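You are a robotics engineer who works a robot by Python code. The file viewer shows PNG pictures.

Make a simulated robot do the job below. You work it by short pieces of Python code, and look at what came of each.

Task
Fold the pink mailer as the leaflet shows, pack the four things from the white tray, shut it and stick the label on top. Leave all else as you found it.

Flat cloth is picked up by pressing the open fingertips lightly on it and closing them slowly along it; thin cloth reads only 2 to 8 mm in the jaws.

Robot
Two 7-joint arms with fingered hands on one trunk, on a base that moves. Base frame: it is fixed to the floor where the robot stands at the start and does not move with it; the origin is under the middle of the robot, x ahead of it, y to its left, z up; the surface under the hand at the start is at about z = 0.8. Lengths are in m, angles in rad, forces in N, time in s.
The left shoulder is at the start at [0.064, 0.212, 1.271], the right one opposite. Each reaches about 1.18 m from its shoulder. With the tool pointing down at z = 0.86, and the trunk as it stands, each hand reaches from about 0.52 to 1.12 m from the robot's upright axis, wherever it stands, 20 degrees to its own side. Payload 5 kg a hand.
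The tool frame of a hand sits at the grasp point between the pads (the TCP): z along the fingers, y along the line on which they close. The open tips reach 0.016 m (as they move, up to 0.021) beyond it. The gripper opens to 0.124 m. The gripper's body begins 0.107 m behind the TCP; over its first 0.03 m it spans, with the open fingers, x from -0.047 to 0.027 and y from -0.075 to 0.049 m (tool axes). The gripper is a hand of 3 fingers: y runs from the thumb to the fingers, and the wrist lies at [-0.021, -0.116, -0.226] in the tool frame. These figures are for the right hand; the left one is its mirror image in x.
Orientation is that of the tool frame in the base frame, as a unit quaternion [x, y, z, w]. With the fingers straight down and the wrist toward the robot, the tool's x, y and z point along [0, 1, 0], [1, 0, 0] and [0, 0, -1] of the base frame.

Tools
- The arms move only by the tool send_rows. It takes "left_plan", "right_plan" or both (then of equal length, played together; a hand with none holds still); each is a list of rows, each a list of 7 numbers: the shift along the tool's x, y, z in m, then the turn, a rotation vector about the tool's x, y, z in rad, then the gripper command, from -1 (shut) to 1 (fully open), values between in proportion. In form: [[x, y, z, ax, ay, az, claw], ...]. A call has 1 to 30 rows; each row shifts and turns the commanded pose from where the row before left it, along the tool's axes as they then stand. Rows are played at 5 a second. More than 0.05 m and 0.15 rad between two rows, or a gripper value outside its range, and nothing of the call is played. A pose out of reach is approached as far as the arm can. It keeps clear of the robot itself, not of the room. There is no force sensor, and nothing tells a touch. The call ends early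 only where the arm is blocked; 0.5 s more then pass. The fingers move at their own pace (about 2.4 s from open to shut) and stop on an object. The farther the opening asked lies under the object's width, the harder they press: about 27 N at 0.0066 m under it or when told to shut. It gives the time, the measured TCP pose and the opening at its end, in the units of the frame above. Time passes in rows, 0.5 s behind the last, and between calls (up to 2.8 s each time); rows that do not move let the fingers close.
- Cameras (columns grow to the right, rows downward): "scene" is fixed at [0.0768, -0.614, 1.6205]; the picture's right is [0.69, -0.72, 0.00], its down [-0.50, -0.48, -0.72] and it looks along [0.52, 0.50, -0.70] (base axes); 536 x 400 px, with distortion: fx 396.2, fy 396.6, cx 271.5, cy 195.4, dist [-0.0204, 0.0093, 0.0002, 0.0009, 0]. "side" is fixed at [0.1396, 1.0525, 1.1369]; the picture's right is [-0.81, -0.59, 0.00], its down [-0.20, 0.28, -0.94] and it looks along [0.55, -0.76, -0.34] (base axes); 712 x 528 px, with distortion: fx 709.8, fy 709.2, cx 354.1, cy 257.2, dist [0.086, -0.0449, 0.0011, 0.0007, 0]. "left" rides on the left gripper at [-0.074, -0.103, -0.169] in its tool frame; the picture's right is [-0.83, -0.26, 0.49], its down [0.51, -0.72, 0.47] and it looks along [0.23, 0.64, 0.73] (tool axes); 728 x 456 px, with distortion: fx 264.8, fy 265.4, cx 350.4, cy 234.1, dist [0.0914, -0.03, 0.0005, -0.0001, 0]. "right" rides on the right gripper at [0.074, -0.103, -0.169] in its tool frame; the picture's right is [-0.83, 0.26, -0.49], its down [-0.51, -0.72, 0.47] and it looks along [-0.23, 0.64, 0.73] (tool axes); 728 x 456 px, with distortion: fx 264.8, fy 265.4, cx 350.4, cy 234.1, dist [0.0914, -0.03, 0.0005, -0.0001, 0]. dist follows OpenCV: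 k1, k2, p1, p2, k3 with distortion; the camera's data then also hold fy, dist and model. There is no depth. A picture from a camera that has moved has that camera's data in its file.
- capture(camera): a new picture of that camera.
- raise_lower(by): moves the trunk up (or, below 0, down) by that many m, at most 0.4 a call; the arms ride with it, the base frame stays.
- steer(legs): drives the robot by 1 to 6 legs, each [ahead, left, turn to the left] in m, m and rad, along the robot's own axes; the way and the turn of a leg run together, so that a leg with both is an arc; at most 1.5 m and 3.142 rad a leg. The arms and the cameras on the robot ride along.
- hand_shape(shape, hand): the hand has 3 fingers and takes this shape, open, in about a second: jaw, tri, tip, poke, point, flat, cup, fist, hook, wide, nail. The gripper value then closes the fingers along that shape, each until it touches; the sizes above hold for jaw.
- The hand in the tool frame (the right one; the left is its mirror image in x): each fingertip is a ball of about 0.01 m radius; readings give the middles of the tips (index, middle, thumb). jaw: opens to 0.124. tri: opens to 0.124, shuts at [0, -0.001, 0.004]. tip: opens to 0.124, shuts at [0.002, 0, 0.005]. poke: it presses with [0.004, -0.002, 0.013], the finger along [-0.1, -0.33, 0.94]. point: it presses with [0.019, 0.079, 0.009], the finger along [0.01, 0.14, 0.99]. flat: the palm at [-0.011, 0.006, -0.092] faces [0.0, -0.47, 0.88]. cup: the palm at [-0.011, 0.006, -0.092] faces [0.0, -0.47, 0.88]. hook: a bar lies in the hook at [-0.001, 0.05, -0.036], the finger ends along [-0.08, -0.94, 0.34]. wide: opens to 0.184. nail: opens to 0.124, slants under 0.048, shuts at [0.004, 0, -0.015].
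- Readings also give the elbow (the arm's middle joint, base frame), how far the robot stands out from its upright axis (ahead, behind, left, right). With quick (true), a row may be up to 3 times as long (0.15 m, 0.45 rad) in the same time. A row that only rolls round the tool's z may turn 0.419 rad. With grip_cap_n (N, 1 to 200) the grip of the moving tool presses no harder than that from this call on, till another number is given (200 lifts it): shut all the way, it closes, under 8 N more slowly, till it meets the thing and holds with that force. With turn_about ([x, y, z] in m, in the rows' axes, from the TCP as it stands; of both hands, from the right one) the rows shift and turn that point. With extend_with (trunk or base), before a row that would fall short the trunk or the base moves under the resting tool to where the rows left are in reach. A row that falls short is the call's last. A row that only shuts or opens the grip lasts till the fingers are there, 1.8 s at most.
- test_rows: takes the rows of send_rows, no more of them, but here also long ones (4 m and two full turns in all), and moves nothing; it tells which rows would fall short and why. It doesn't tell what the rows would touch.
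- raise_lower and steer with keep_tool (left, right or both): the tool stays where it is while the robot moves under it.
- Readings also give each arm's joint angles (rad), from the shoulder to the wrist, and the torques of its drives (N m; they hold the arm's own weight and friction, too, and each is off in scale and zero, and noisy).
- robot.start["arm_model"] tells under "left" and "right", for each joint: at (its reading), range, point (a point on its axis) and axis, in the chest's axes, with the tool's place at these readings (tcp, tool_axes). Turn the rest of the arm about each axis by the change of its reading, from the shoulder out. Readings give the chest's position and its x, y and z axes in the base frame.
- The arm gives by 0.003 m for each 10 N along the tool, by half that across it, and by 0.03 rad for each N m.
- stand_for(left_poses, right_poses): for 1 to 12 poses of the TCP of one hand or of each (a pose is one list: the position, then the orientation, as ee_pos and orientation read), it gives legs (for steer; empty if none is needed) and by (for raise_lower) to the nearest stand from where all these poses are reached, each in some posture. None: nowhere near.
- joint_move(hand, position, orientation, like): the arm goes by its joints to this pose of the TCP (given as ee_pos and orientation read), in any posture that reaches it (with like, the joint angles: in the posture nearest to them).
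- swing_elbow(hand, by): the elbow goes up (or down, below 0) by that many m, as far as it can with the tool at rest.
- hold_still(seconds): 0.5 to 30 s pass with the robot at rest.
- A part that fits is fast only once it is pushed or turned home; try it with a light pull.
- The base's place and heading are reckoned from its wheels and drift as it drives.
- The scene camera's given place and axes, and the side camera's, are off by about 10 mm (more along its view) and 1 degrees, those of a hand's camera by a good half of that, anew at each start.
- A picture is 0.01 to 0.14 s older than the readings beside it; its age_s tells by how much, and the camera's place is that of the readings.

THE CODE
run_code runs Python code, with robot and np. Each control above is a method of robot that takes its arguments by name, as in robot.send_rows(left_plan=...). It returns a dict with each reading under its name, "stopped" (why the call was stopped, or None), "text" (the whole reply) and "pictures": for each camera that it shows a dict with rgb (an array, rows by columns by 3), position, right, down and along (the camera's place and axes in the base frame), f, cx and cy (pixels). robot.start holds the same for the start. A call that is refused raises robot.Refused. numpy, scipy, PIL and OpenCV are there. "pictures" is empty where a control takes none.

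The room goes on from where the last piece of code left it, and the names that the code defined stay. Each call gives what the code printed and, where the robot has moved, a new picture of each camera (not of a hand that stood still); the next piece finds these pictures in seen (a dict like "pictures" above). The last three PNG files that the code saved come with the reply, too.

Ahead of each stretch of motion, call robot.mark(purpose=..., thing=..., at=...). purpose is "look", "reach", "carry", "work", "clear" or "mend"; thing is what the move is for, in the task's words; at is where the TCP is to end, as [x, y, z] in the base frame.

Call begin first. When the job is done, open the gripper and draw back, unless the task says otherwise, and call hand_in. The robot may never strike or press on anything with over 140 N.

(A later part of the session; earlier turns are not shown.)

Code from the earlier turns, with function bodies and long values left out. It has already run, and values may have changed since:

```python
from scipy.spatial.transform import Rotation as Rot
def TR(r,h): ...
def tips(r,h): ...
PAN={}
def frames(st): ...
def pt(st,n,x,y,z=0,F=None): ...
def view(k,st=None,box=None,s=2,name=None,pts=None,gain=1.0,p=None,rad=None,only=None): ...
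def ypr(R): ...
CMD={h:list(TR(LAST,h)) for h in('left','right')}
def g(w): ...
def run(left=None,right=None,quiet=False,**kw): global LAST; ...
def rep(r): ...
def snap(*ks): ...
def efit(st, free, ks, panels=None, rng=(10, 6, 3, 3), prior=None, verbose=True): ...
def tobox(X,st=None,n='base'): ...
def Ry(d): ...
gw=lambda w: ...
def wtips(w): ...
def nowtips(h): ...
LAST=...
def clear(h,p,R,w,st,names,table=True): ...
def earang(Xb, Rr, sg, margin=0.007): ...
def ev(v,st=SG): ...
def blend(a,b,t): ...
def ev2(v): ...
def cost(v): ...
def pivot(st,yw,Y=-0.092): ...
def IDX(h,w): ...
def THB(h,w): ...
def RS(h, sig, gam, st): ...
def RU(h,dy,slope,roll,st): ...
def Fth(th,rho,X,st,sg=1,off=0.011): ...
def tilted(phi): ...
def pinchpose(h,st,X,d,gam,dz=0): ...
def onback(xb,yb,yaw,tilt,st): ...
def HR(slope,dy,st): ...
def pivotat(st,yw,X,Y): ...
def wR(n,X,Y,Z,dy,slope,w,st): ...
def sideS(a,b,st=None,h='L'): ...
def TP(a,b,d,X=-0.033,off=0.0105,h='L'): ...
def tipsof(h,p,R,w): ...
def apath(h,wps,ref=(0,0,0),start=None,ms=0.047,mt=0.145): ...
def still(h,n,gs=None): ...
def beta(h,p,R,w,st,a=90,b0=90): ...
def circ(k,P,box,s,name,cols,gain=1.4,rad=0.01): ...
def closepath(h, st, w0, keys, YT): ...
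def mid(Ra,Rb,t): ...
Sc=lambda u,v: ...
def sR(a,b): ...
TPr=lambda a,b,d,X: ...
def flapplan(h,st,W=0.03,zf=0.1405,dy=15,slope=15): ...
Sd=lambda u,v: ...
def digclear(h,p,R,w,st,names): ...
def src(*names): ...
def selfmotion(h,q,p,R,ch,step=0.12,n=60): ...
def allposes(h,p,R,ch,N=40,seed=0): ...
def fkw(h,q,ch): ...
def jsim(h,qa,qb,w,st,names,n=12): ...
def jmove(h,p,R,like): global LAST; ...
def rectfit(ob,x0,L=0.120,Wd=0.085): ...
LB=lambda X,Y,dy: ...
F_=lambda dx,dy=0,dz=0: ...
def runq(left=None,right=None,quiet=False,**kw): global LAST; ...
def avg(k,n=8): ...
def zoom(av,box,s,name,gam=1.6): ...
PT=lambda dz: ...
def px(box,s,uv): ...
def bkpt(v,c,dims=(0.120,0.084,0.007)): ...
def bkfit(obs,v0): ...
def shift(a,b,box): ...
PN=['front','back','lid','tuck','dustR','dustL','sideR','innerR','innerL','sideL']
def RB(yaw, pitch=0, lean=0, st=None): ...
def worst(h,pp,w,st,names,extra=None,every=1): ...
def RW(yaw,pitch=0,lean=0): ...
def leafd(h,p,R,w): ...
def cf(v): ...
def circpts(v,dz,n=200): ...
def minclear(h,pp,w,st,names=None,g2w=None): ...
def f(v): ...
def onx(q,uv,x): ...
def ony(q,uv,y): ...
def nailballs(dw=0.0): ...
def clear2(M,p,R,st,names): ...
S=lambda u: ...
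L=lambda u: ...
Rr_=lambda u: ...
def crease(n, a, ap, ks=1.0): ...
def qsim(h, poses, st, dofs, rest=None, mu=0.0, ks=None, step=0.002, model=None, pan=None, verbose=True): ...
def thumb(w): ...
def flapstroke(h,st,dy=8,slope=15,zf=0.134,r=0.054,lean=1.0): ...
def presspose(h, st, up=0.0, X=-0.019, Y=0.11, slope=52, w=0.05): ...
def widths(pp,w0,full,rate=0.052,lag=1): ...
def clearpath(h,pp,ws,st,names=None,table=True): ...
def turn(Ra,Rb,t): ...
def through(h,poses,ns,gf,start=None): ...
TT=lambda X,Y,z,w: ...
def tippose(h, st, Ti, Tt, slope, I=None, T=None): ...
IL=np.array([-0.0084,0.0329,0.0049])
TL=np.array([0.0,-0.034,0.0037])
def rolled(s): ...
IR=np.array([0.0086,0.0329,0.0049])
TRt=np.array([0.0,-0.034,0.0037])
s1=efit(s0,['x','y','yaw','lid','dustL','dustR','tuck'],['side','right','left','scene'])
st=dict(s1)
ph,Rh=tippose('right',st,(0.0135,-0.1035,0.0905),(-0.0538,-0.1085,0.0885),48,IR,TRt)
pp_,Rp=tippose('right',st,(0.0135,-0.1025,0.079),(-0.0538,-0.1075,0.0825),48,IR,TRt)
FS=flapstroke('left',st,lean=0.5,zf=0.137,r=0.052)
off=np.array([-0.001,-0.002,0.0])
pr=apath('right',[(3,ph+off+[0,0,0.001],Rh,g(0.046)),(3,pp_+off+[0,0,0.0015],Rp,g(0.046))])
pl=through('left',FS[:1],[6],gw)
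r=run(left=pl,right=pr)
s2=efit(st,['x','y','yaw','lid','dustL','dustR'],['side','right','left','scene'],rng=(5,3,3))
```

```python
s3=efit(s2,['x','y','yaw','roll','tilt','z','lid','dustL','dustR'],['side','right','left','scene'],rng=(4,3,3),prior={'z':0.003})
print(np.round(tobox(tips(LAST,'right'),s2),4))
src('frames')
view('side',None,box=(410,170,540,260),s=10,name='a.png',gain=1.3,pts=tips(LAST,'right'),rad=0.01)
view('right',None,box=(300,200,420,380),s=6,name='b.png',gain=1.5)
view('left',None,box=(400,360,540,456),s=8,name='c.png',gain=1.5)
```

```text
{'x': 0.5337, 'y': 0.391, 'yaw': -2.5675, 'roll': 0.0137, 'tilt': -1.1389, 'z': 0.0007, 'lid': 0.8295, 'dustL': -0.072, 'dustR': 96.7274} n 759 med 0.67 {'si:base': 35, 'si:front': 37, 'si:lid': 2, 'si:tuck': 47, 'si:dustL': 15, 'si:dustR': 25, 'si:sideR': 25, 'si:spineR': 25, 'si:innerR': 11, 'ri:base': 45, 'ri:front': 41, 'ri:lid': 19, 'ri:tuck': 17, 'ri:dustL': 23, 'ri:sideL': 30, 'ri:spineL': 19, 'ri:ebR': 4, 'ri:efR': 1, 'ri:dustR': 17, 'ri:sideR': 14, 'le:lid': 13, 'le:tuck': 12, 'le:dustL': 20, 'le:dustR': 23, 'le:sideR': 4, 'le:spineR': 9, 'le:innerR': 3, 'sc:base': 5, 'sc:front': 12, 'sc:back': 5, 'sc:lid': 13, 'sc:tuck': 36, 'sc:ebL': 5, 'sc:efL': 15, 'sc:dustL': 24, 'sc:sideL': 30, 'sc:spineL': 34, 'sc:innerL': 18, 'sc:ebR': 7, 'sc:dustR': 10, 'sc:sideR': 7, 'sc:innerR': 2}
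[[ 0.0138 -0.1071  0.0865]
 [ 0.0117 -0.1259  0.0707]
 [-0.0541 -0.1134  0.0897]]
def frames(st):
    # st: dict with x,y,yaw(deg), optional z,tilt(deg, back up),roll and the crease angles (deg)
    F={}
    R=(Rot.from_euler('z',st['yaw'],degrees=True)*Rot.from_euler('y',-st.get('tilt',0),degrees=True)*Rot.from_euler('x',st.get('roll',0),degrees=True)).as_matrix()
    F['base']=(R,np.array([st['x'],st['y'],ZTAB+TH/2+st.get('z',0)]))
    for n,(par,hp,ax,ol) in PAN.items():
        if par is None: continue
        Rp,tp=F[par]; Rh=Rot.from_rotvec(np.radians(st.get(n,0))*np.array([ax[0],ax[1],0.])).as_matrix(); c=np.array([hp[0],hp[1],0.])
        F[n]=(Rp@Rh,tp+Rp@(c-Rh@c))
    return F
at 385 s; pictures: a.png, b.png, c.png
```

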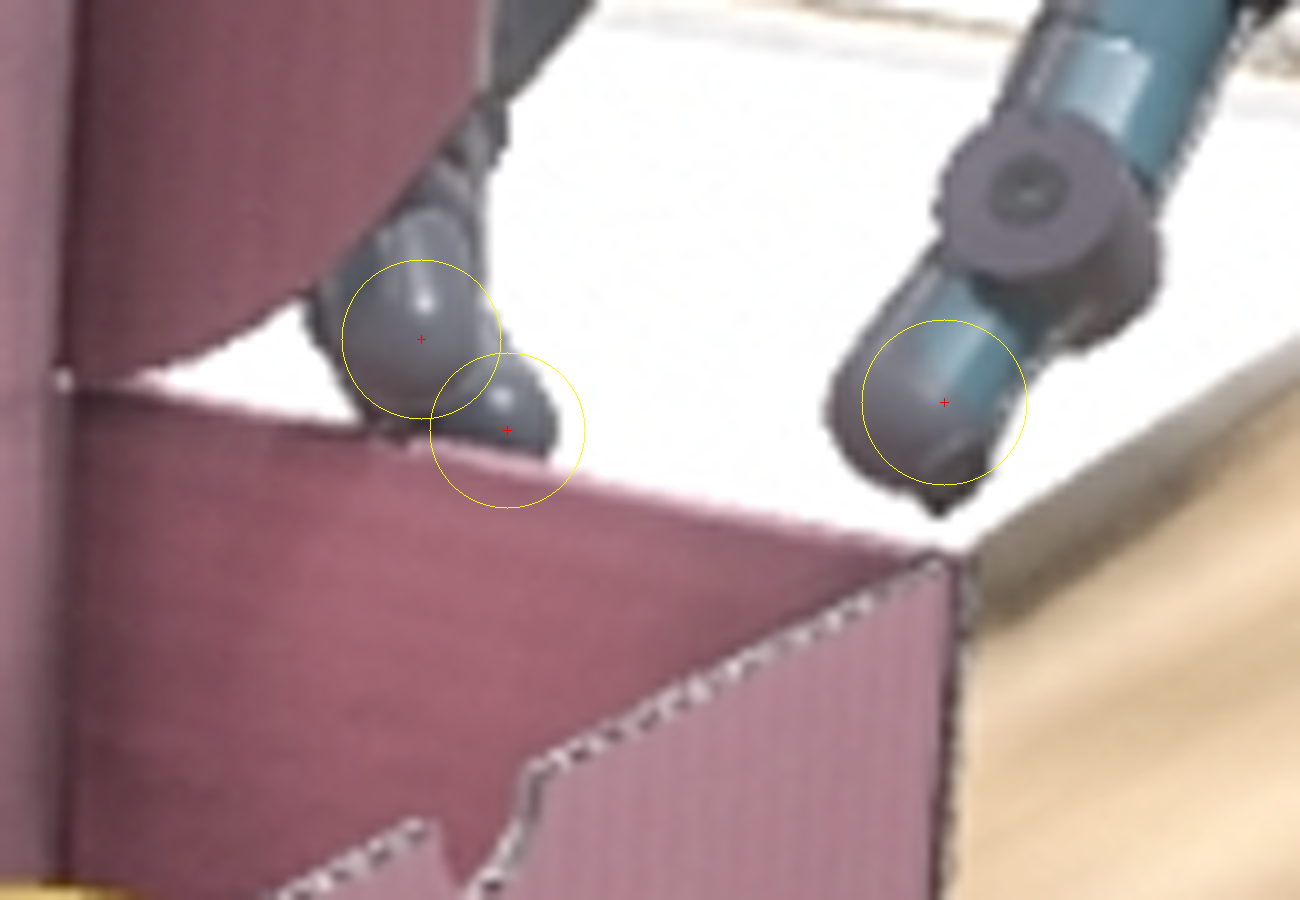

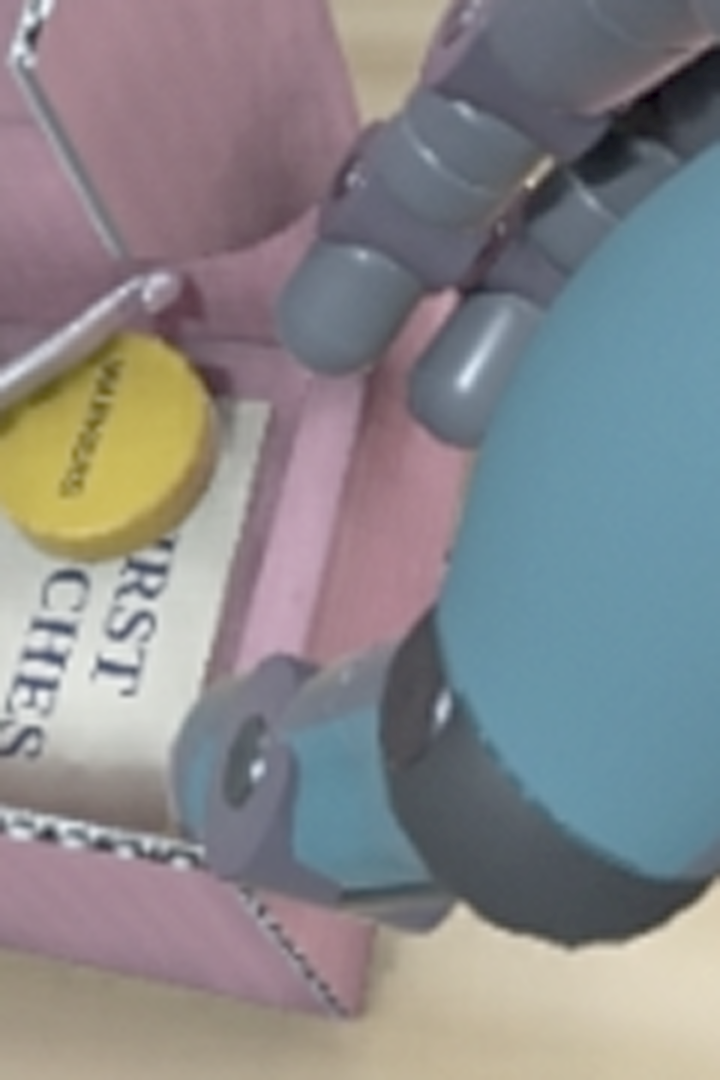

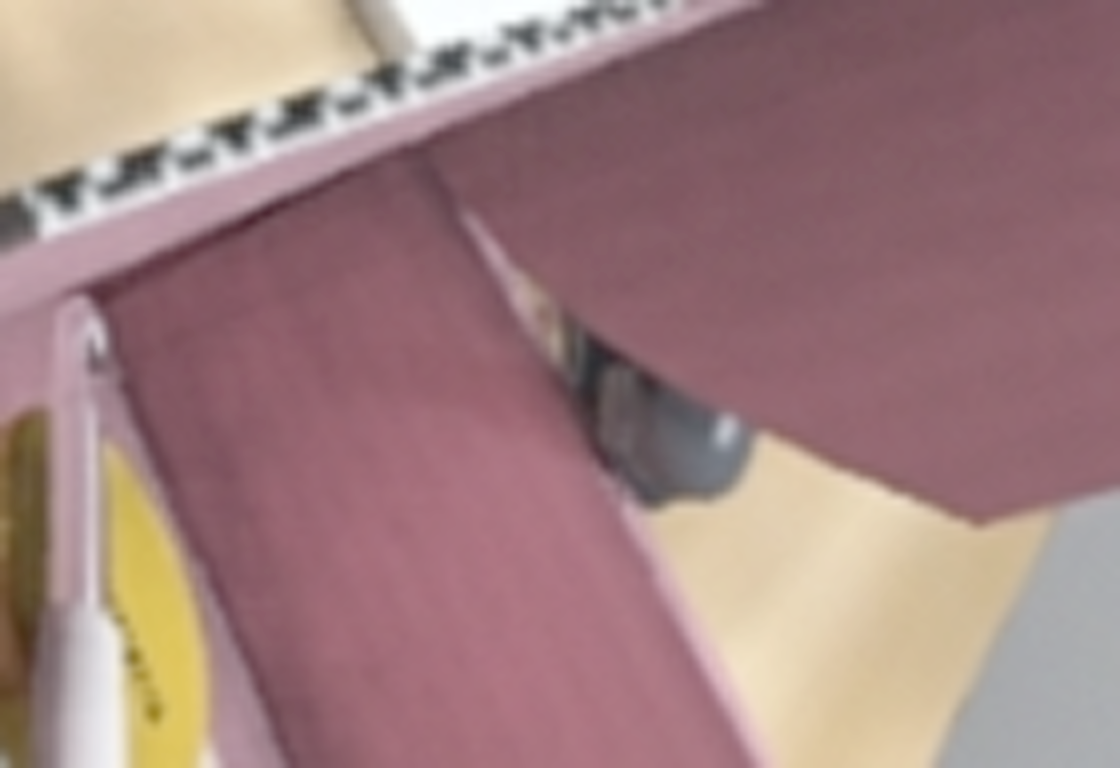

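```python
st=dict(s2); st.update(x=0.534,lid=0.0)
def rotabout(p,R,c,rv):
    Q=Rot.from_rotvec(rv).as_matrix(); return c+Q@(p-c),Q@R
p,R=CMD['right']; c=p+R@IR
yb=frames(st)['base'][0][:,1]
p2,R2=rotabout(p,R,c,-yb*np.radians(4.2)); p2,R2=rotabout(p2,R2,c,np.array([0,0,-np.radians(1.5)]))
print(np.round(tobox(p+np.array([IR,TRt])@R.T,st),4),np.round(tobox(p2+np.array([IR,TRt])@R2.T,st),4))
p2=p2+[0,0,-0.0005]
FS=flapstroke('left',st,lean=0.5,zf=0.137,r=0.052)
FS=[(p-[0.0008,0,0.001],R,w) for p,R,w in FS]
robot.mark(purpose='work',thing='mailer: left dust flap',at=list(map(float,FS[6][0])))
pl=through('left',FS[1:4],[2,2,2],gw)
pr=apath('right',[(2,p2,R2,g(0.046))])
r=run(left=pl,right=pr)
print(np.round(tobox(tips(r,'right'),st),4))
snap()
s0=dict(st); s0.update(dustL=42,lid=5)
s2=efit(s0,['x','y','yaw','lid','dustL','dustR'],['side','right','left','scene'])
view('side',s2,box=(220,40,620,380),s=3,name='a.png'); view('right',s2,box=(0,0,480,420),s=2.5,name='b.png'); view('left',s2,s=2,name='c.png')
```

```text
[[ 0.0131 -0.1069  0.0798]
 [-0.054  -0.113   0.0832]] [[ 0.0131 -0.1069  0.0798]
 [-0.0542 -0.1112  0.0783]]
t 387.0 chest [-0.1359, 0.3478, 1.2798]
left wide pos [0.6022 0.5295 0.9344] ypr [-10.6   0.1 -74.7] dev mm [-0.8 -0.   2.2] deg [ 0.29 -0.09  0.08] w 0.0603
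   tips [[-0.0078, 0.0392, 0.0052], [0.0157, 0.0402, 0.0053], [0.0002, -0.0423, 0.0037]] world [[0.6395, 0.5154, 0.9406], [0.6416, 0.5212, 0.9179], [0.56, 0.5337, 0.9332]]
   q [0.908, 0.658, -0.387, 1.426, 1.958, -0.935, 0.159] tau [33.33, 21.91, 11.87, 12.5, 1.62, 0.38, -0.26] elbow [0.0964, 0.8395, 0.9427]
right jaw pos [0.507  0.2753 0.886 ] ypr [-7.8 -4.7 41.6] dev mm [-1.6 -1.7  5.9] deg [0.4  0.61 0.39] w 0.0441
   tips [[0.0083, 0.0266, 0.0037], [-0.0154, 0.0298, 0.0038], [0.0032, -0.031, 0.0037]] world [[0.5343, 0.2818, 0.8871], [0.5351, 0.264, 0.8711], [0.4765, 0.2826, 0.8873]]
   q [1.286, 0.944, -1.21, 2.011, 0.723, -0.709, 1.539] tau [23.95, 6.49, 6.8, 3.64, -1.06, 0.37, -0.8] elbow [0.1222, -0.2314, 1.0781]
[[ 0.0052 -0.1092  0.0859]
 [ 0.0068 -0.1269  0.0699]
 [-0.0526 -0.1109  0.086 ]]
{'x': 0.5308, 'y': 0.395, 'yaw': -0.1574, 'lid': 6.761, 'dustL': 45.6253, 'dustR': 96.376} n 841 med 0.95 {'si:base': 27, 'si:front': 31, 'si:lid': 19, 'si:tuck': 47, 'si:dustL': 19, 'si:dustR': 23, 'si:sideR': 23, 'si:spineR': 22, 'si:innerR': 9, 'ri:base': 49, 'ri:front': 37, 'ri:back': 1, 'ri:lid': 18, 'ri:tuck': 19, 'ri:dustL': 21, 'ri:sideL': 27, 'ri:spineL': 16, 'ri:ebR': 3, 'ri:dustR': 18, 'ri:sideR': 18, 'ri:spineR': 1, 'le:front': 12, 'le:lid': 22, 'le:tuck': 51, 'le:dustL': 14, 'le:dustR': 23, 'le:sideR': 11, 'le:spineR': 20, 'le:innerR': 6, 'sc:base': 9, 'sc:front': 9, 'sc:back': 4, 'sc:lid': 14, 'sc:tuck': 45, 'sc:ebL': 3, 'sc:efL': 14, 'sc:dustL': 25, 'sc:sideL': 22, 'sc:spineL': 28, 'sc:innerL': 18, 'sc:ebR': 12, 'sc:dustR': 9, 'sc:sideR': 14, 'sc:innerR': 8}
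at 387 s; pictures: scene, right, left, side, a.png, b.png, c.png
```

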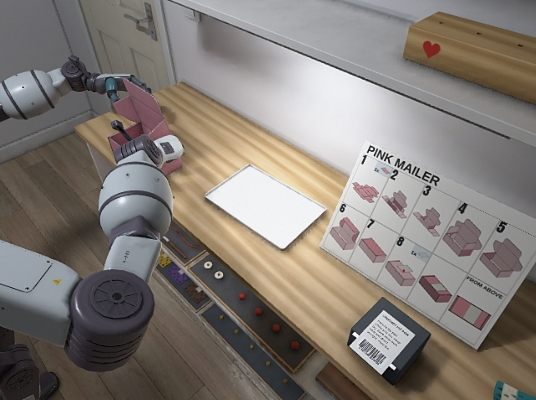

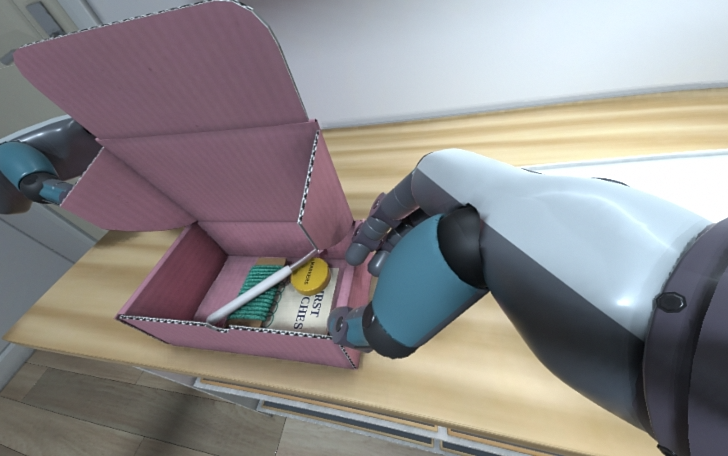

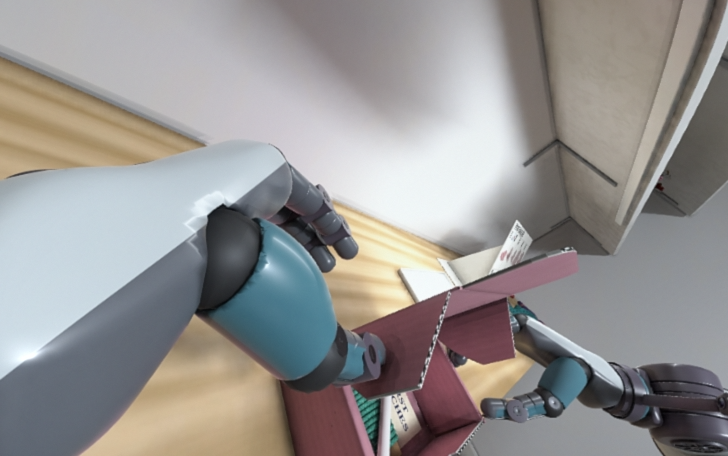

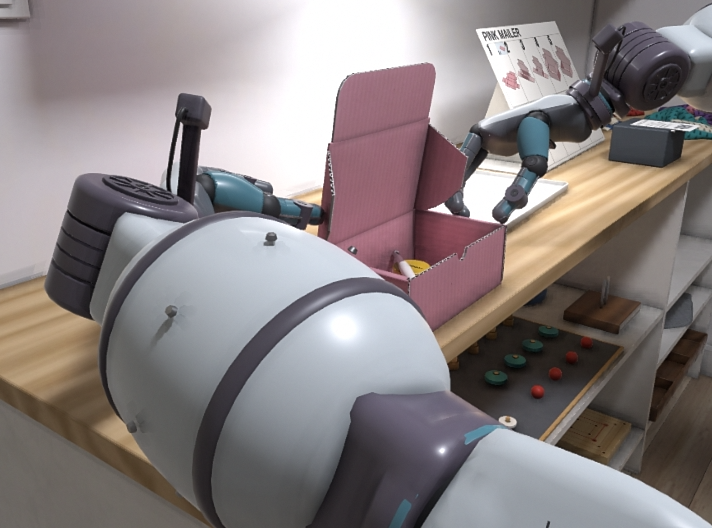

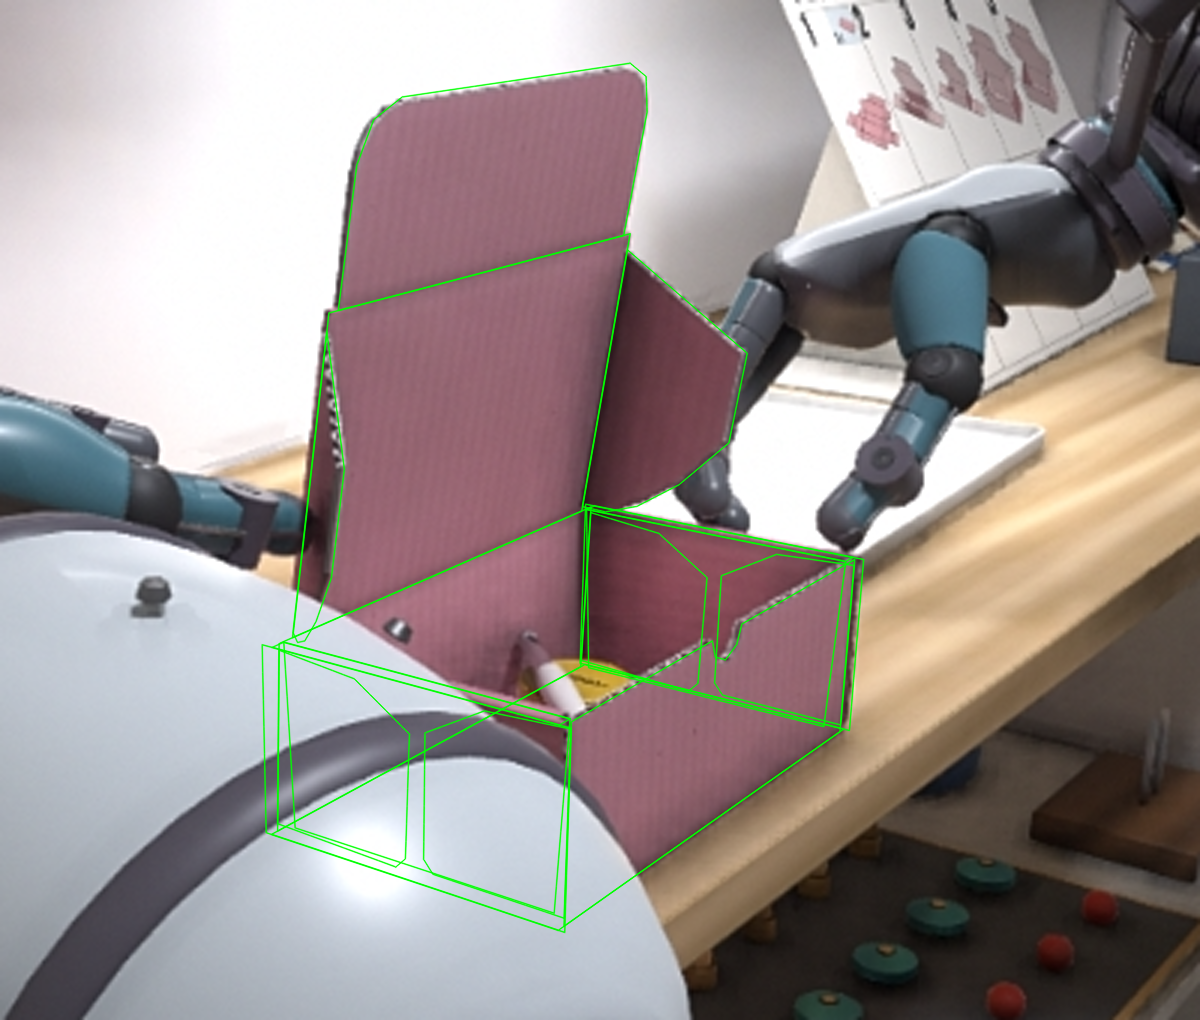

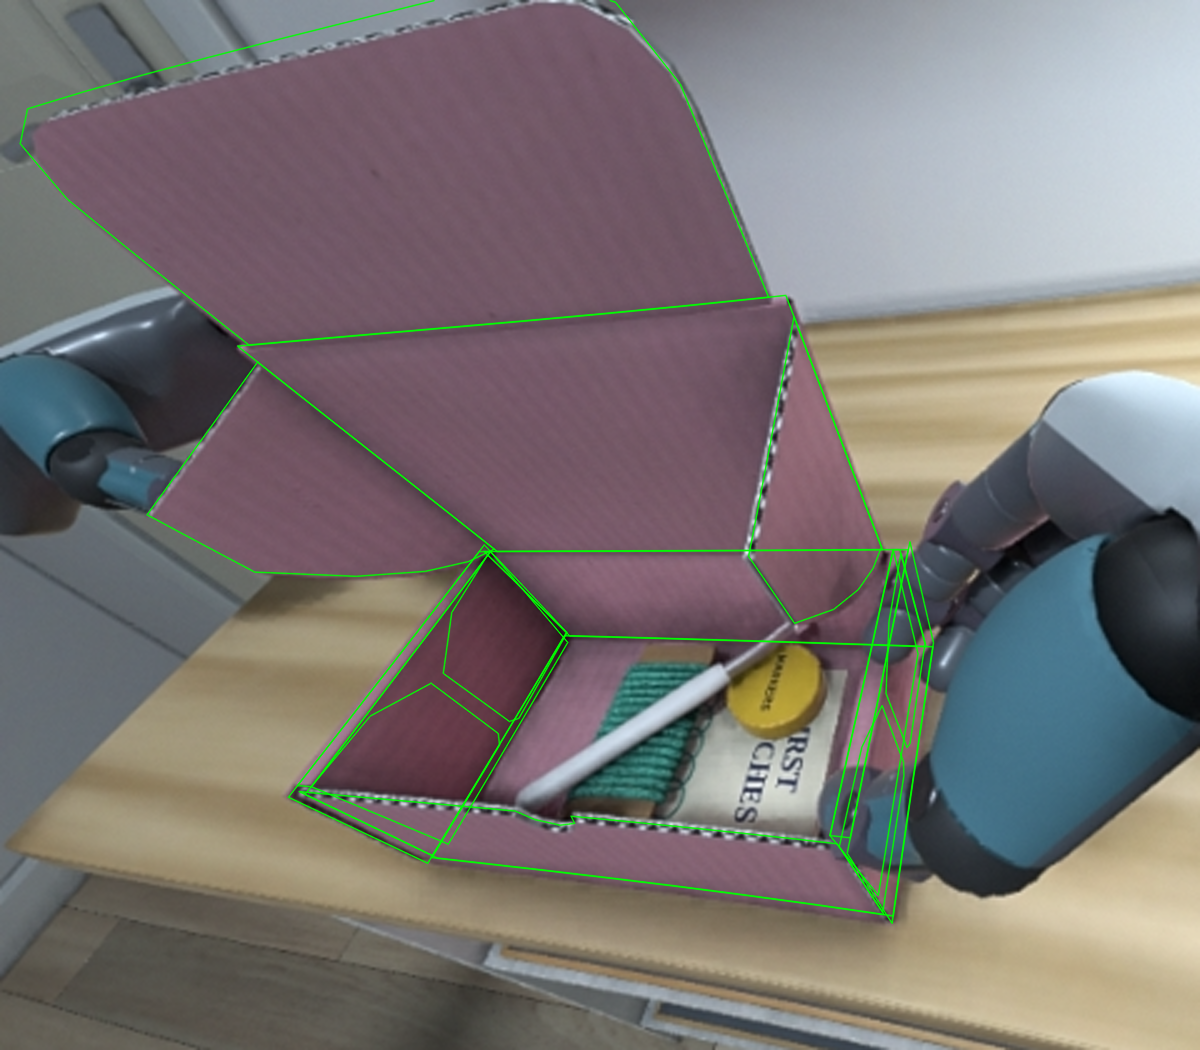

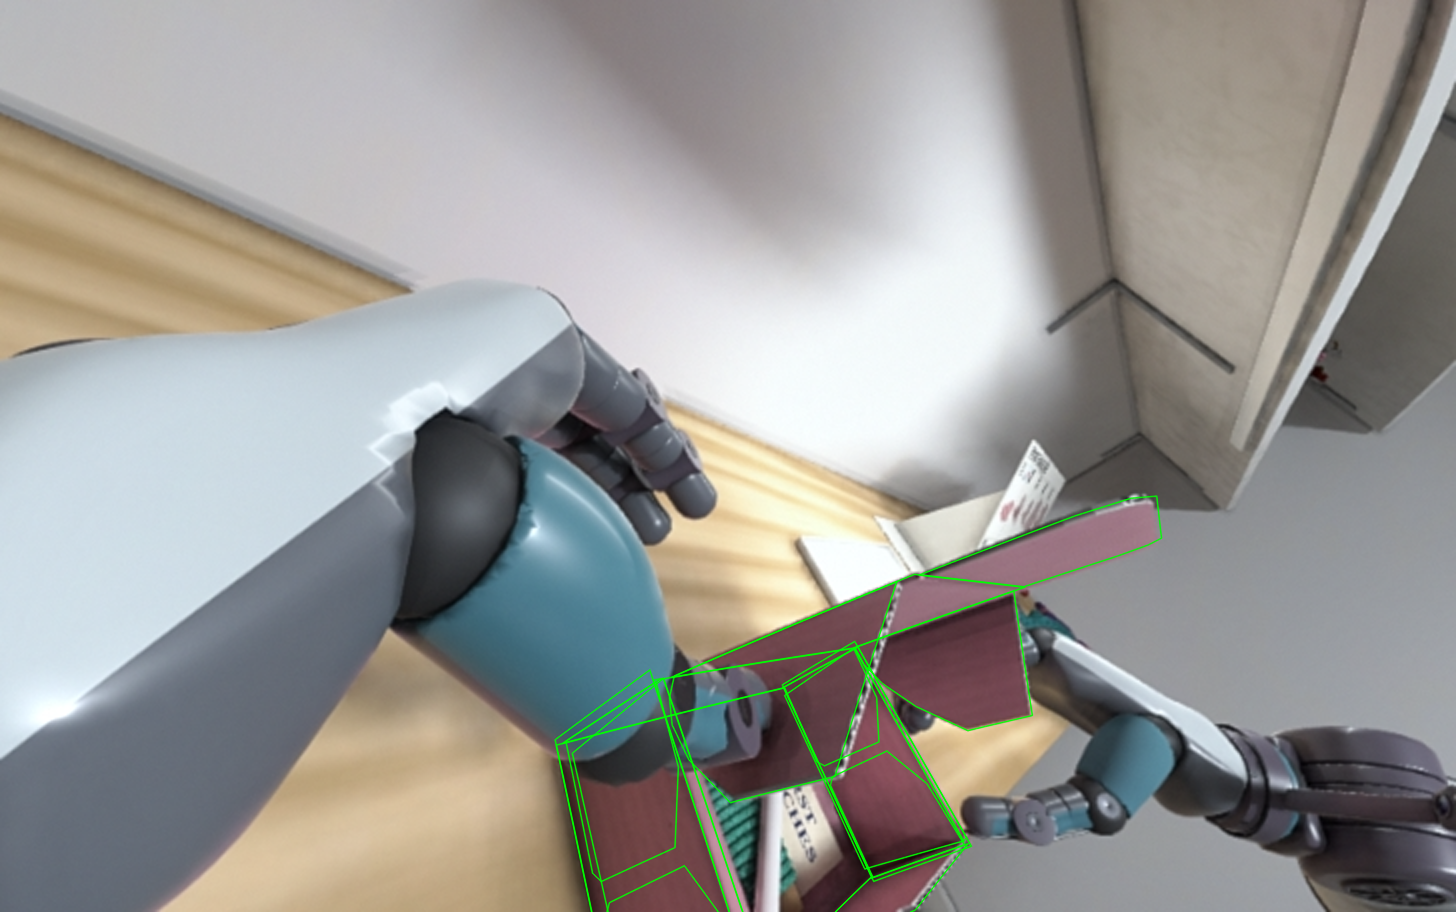

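```python
st=dict(s2)
print('R tips',np.round(tobox(TR(LAST,'right')[0]+np.array([IR,TRt])@TR(LAST,'right')[1].T,st),4))
print('L thumb in flap',np.round(tobox(tips(LAST,'left')[2],st,'dustL'),4), 'model',np.round(tobox(TR(LAST,'left')[0]+TR(LAST,'left')[1]@thumb(0.06),st,'dustL'),4))
Rf=CMD['left'][1]
def rollstroke(st,x0,r0,th0,seq,k=0.8):
    out=[]
    for th,lid,w in seq:
        rr=r0-0.0113*np.radians(th-th0)*k
        s=dict(st); s['dustL']=th; s['lid']=lid
        T=pt(s,'dustL',x0,0.097+rr,-0.0115)
        p=T-Rf@thumb(w); out.append((p,Rf,w))
        Fg=p+(wtips(w)*[-1,1,1])@Rf.T
        print(th,'r %.3f'%rr,'thumb',np.round(tobox(T,st),4),'fingers in lid',np.round(tobox(Fg[:2],s,'lid'),4).tolist())
    return out
T0=tobox(TR(LAST,'left')[0]+TR(LAST,'left')[1]@thumb(0.06),st,'dustL')
FS2=rollstroke(st,T0[0],T0[1]-0.097,45.6,[(68,5,0.056),(90,2,0.046),(112,0,0.036),(130,0,0.028),(147,0,0.019),(163,0,0.010)])
o=qsim('left',[(CMD['left'][0],CMD['left'][1],0.06)]+FS2,st,['dustL','lid'],rest={'dustL':13,'lid':-1},mu=0.8,ks={'lid':2})
```

```text
R tips [[ 0.0102 -0.1127  0.0848]
 [-0.0572 -0.1147  0.0841]]
L thumb in flap [ 0.1974  0.1414 -0.015 ] model [ 0.1972  0.1396 -0.0158]
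68 r 0.039 thumb [0.0201 0.1223 0.1314] fingers in lid [[0.1971, 0.1064, -0.042], [0.1732, 0.1116, -0.0421]]
90 r 0.036 thumb [0.0195 0.1085 0.1331] fingers in lid [[0.2016, 0.0944, -0.0285], [0.1777, 0.0996, -0.0298]]
112 r 0.032 thumb [0.0231 0.0956 0.1345] fingers in lid [[0.2042, 0.0834, -0.0201], [0.1803, 0.0886, -0.0223]]
130 r 0.029 thumb [0.0274 0.087  0.1347] fingers in lid [[0.2044, 0.0761, -0.0166], [0.1806, 0.0814, -0.0187]]
147 r 0.027 thumb [0.0331 0.081  0.1349] fingers in lid [[0.2047, 0.0717, -0.0136], [0.1809, 0.0769, -0.0157]]
163 r 0.024 thumb [0.0392 0.0774 0.135 ] fingers in lid [[0.205, 0.0697, -0.0109], [0.1811, 0.0749, -0.013]]
0 {'dustL': 39, 'lid': 7} rest {'dustL': 13, 'lid': -1} [('dustL', 't2', 0.02, 79)]
1 {'dustL': 66, 'lid': 6} rest {'dustL': 26, 'lid': -1} [('dustL', 't2', 0.026, 172)]
2 {'dustL': 89, 'lid': 3} rest {'dustL': 40, 'lid': -1} [('dustL', 't2', 0.03, 62)]
3 {'dustL': 108, 'lid': -6} rest {'dustL': 52, 'lid': -1} [('dustL', 't2', 0.023, 244)]
4 {'dustL': 123, 'lid': -6} rest {'dustL': 61, 'lid': -1} [('dustL', 't2', 0.027, 200), ('lid', 'i2', 0.022, 92)]
5 {'dustL': 141, 'lid': -3} rest {'dustL': 72, 'lid': -1} [('dustL', 't2', 0.03, 198), ('lid', 'i2', 0.026, 232)]
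6 {'dustL': 160, 'lid': -1} rest {'dustL': 84, 'lid': -1} [('dustL', 't2', 0.025, 301), ('lid', 'i2', 0.028, 340)]
at 387 s; pictures: none, as the robot has not moved
```

```python
def rollstroke(st,x0,seq,off=0.0138):
    out=[]
    for th,rr,lid,w in seq:
        s=dict(st); s['dustL']=th; s['lid']=lid
        T=pt(s,'dustL',x0,0.097+rr,-off)
        p=T-Rf@thumb(w); out.append((p,Rf,w))
        Fg=p+(wtips(w)*[-1,1,1])@Rf.T
        print(th,'r %.3f'%rr,'thumb',np.round(tobox(T,st),4),'fingers in lid',np.round(tobox(Fg[:2],s,'lid'),4).tolist())
    return out
FS2=rollstroke(st,T0[0]-0.001,[(68,0.040,5,0.052),(90,0.037,2,0.041),(112,0.035,0,0.034),(130,0.034,0,0.028),(147,0.034,0,0.021),(162,0.033,0,0.014)])
robot.mark(purpose='work',thing='mailer: left dust flap',at=list(map(float,FS2[-1][0])))
pl=through('left',FS2,[2,2,2,2,1,2],gw)
r=run(left=pl,grip_cap_n=12)
snap()
s0=dict(st); s0.update(dustL=160,lid=0)
s2=efit(s0,['x','y','yaw','lid','dustR'],['side','right','left','scene'])
view('side',s2,box=(220,40,620,380),s=3,name='a.png'); view('right',s2,box=(0,0,480,420),s=2.5,name='b.png'); view('left',s2,s=2,name='c.png')
```

```text
68 r 0.040 thumb [0.0202 0.1248 0.1304] fingers in lid [[0.1966, 0.1096, -0.0381], [0.1726, 0.1148, -0.0382]]
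90 r 0.037 thumb [0.0182 0.1108 0.132 ] fingers in lid [[0.2009, 0.0976, -0.0223], [0.1771, 0.1028, -0.0236]]
112 r 0.035 thumb [0.0196 0.0967 0.1334] fingers in lid [[0.2032, 0.0848, -0.0146], [0.1794, 0.09, -0.0168]]
130 r 0.034 thumb [0.0223 0.0857 0.1335] fingers in lid [[0.2034, 0.0749, -0.0115], [0.1796, 0.0801, -0.0136]]
147 r 0.034 thumb [0.0271 0.076  0.1337] fingers in lid [[0.2036, 0.0664, -0.0095], [0.1798, 0.0716, -0.0117]]
162 r 0.033 thumb [0.0339 0.0699 0.1339] fingers in lid [[0.2038, 0.0615, -0.0095], [0.18, 0.0667, -0.0116]]
t 389.7 chest [-0.136, 0.3472, 1.2796]
left wide pos [0.5831 0.4658 0.937 ] ypr [-10.2  -0.2 -74.8] dev mm [0.  0.5 0.8] deg [0.17 0.02 0.21] w 0.0236
   tips [[-0.008, 0.0197, 0.0034], [0.016, 0.0194, 0.0045], [-0.0009, -0.0181, 0.0024]] world [[0.6015, 0.457, 0.9438], [0.6021, 0.4622, 0.9204], [0.5648, 0.4665, 0.9373]]
   q [0.885, 0.644, -0.445, 1.55, 1.878, -0.827, 0.262] tau [31.89, 19.48, 12.38, 13.95, 1.53, 0.84, -0.11] elbow [0.0883, 0.8315, 0.9328]
right jaw pos [0.5118 0.2755 0.8878] ypr [-7.9 -4.2 41.6] dev mm [ 3.2 -1.5  7.7] deg [ 0.38  0.27 -0.08] w 0.0472
   tips [[0.008, 0.0322, 0.0053], [-0.0163, 0.0328, 0.0051], [0.0003, -0.0337, 0.0033]] world [[0.5447, 0.2821, 0.8874], [0.5428, 0.2639, 0.8714], [0.4784, 0.2809, 0.8874]]
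   q [1.286, 0.942, -1.203, 2.012, 0.714, -0.716, 1.55] tau [19.91, 6.4, 3.66, 4.46, 0.12, -0.57, -1.45] elbow [0.1247, -0.2315, 1.0773]
{'x': 0.533, 'y': 0.3928, 'yaw': -1.7133, 'lid': 0.0536, 'dustR': 97.145} n 795 med 1.08 {'si:base': 10, 'si:front': 15, 'si:lid': 8, 'si:tuck': 47, 'si:dustL': 5, 'si:dustR': 24, 'si:sideR': 25, 'si:spineR': 21, 'si:innerR': 10, 'ri:base': 47, 'ri:front': 38, 'ri:lid': 32, 'ri:tuck': 23, 'ri:dustL': 9, 'ri:sideL': 32, 'ri:spineL': 20, 'ri:dustR': 17, 'ri:sideR': 15, 'le:base': 1, 'le:front': 12, 'le:lid': 10, 'le:tuck': 45, 'le:dustL': 6, 'le:sideL': 1, 'le:efR': 1, 'le:dustR': 24, 'le:sideR': 15, 'le:spineR': 23, 'le:innerR': 3, 'sc:base': 9, 'sc:front': 8, 'sc:back': 5, 'sc:lid': 26, 'sc:tuck': 42, 'sc:ebL': 6, 'sc:efL': 13, 'sc:dustL': 30, 'sc:sideL': 25, 'sc:spineL': 32, 'sc:innerL': 20, 'sc:ebR': 11, 'sc:dustR': 9, 'sc:sideR': 12, 'sc:innerR': 8}
at 390 s; pictures: scene, right, left, side, a.png, b.png, c.png
```

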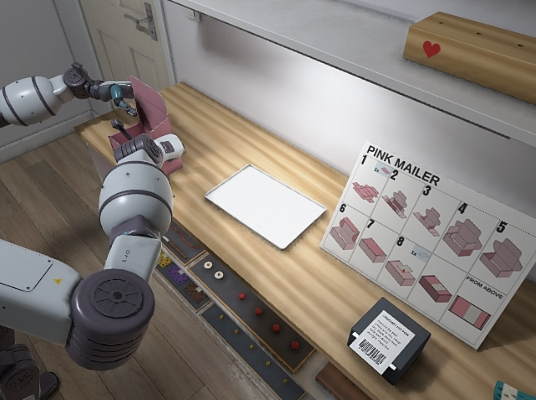

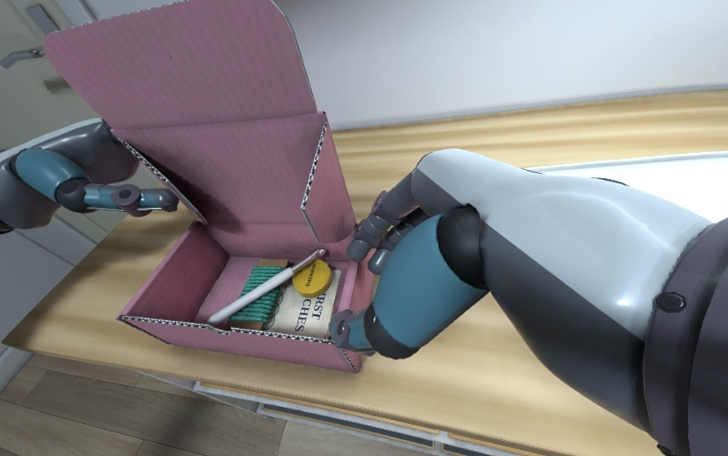

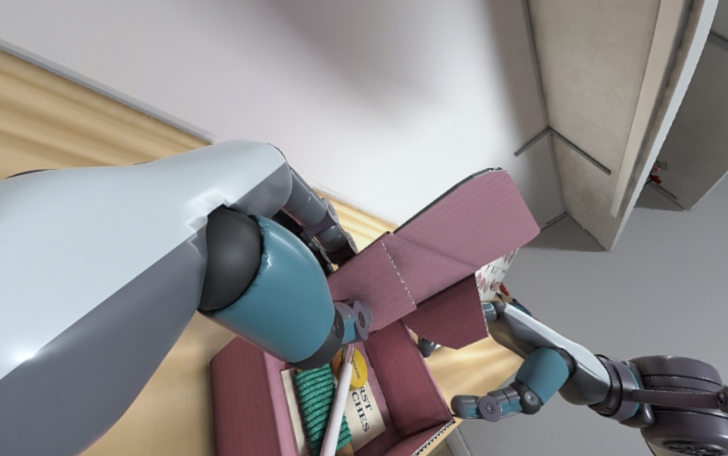

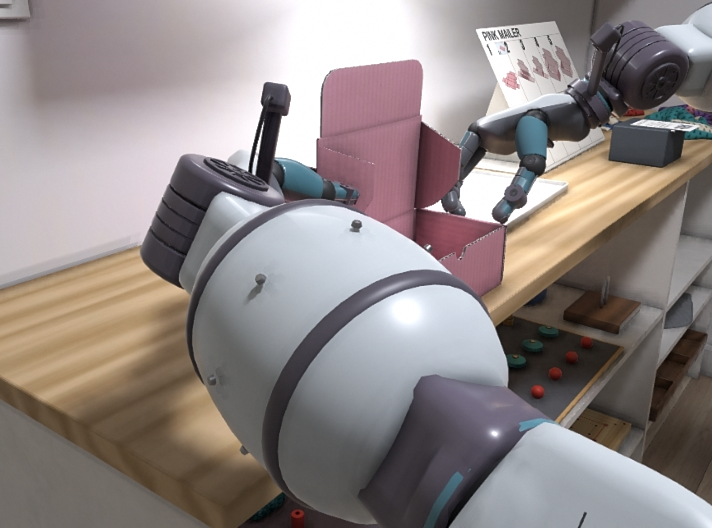

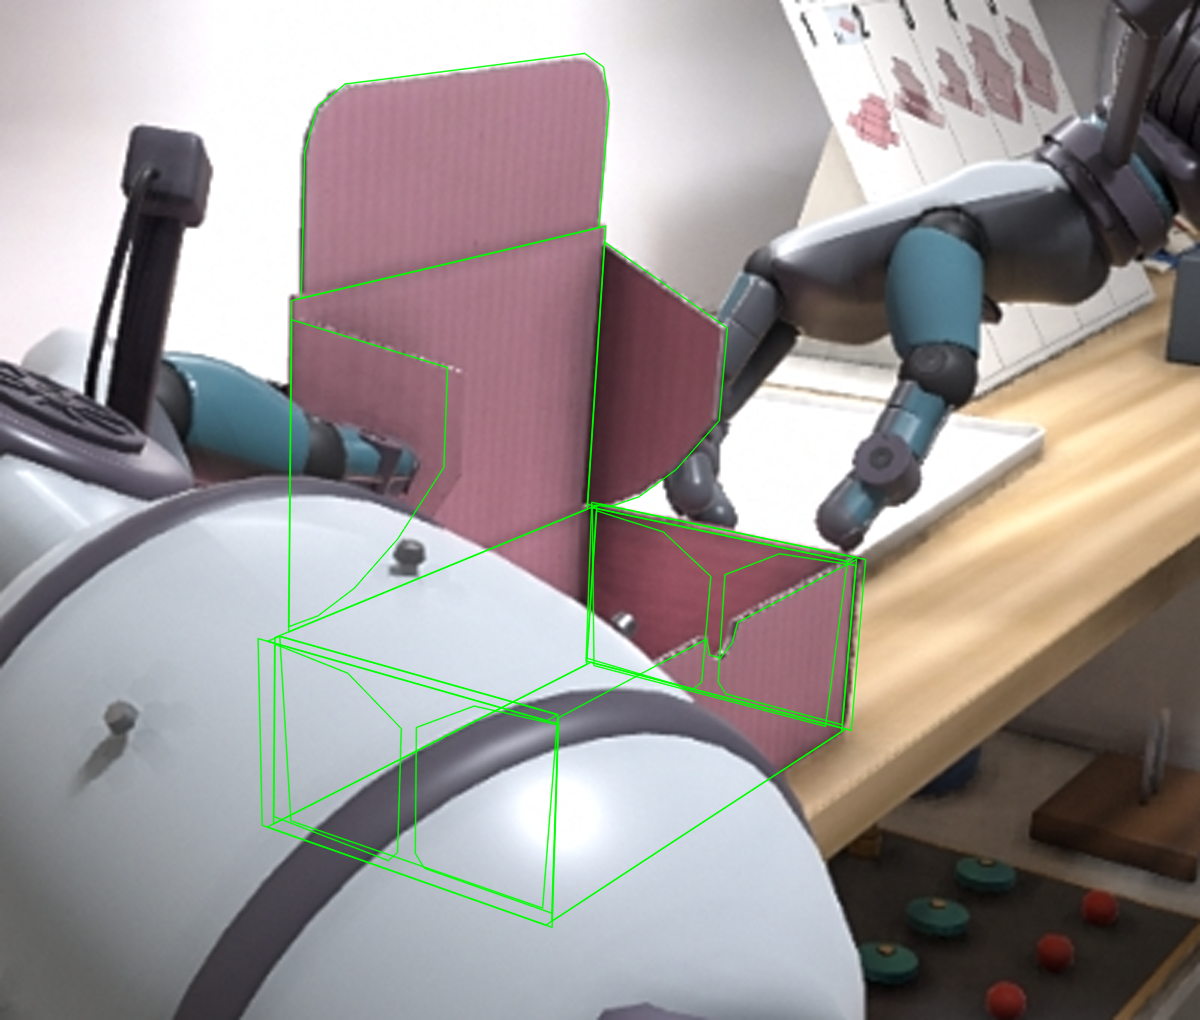

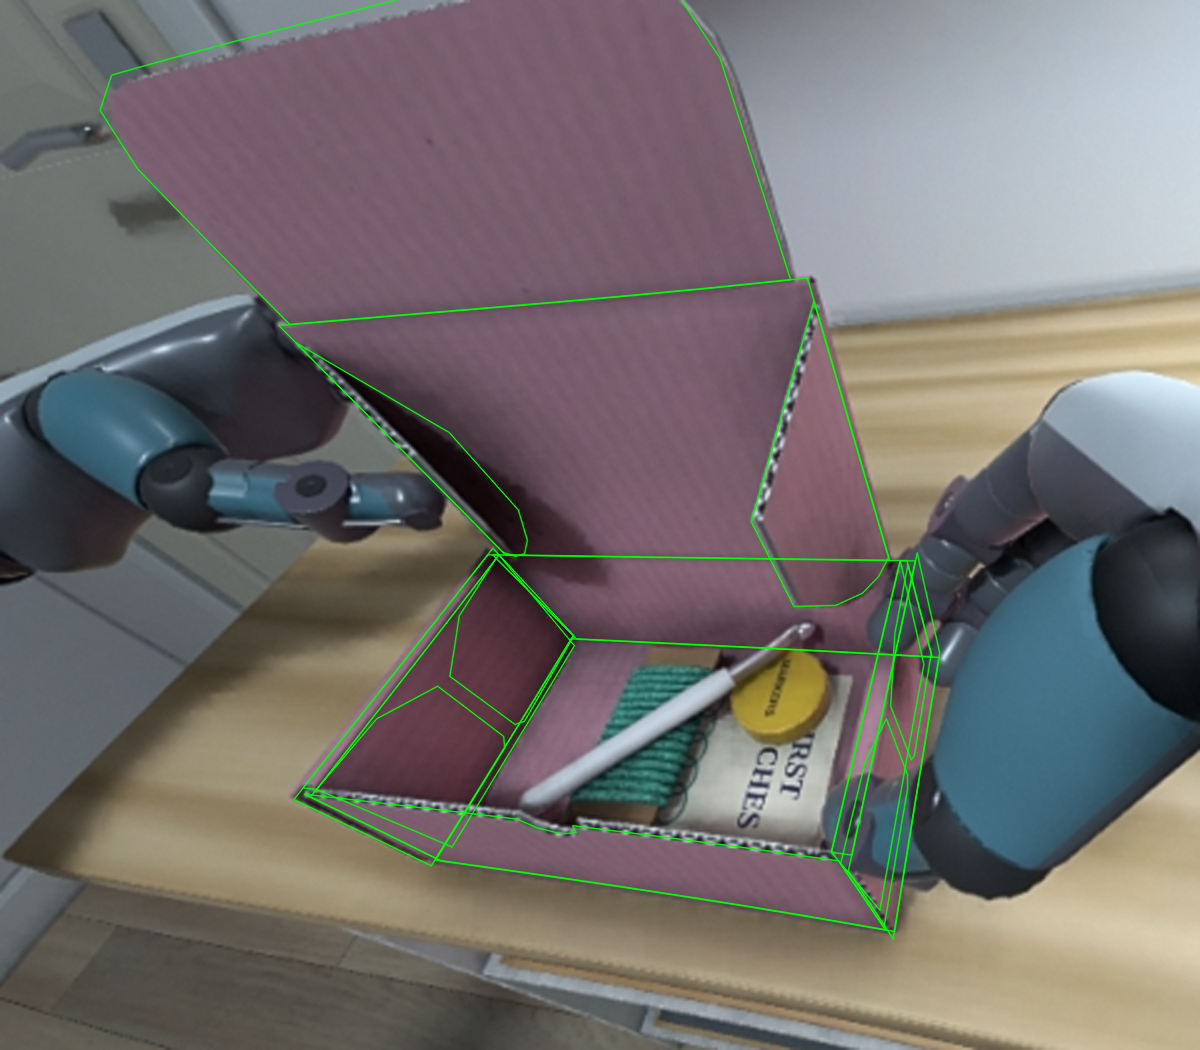

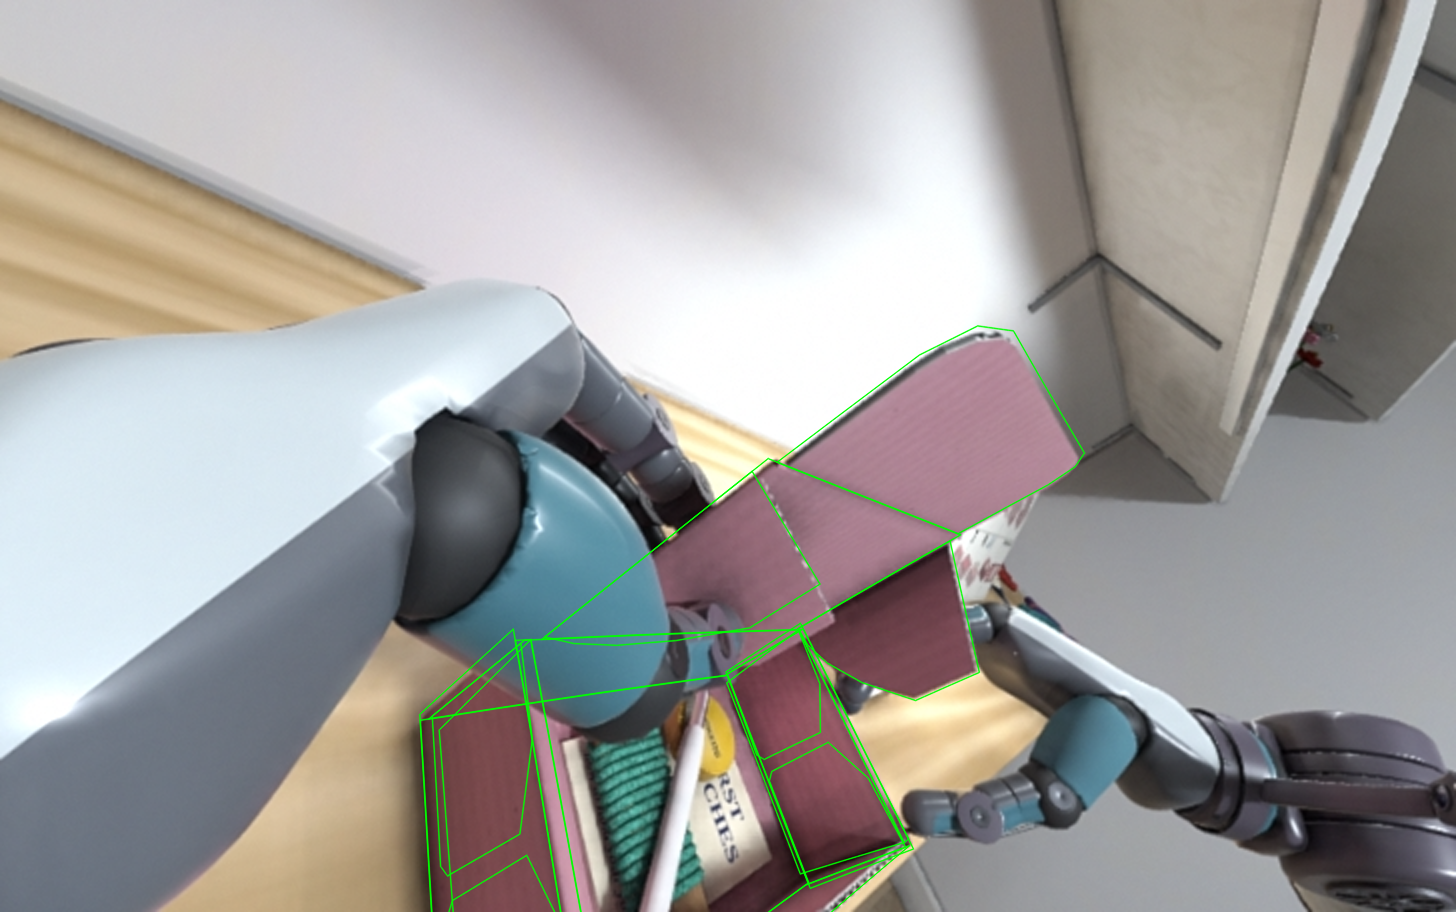

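```python
print(nowtips('left'))
st=dict(s2); st['dustL']=143
view('left',st,box=(280,200,460,380),s=6,name='a.png'); view('right',st,box=(60,110,260,260),s=6,name='b.png',gain=1.3)
p,R=TR(LAST,'left'); X=p+nowtips('left')@R.T
print(np.round(tobox(X[:2],st,'lid'),4),np.round(tobox(X[2],st,'dustL'),4))
```

```text
[[0.596 0.458 0.944]
 [0.599 0.463 0.92 ]
 [0.57  0.466 0.936]]
[[-0.6356 -0.7409 -0.3023]
 [-0.6325 -0.7179 -0.311 ]] [-0.6087  0.5791  0.753 ]
at 391 s; pictures: scene, left, side, a.png, b.png
```

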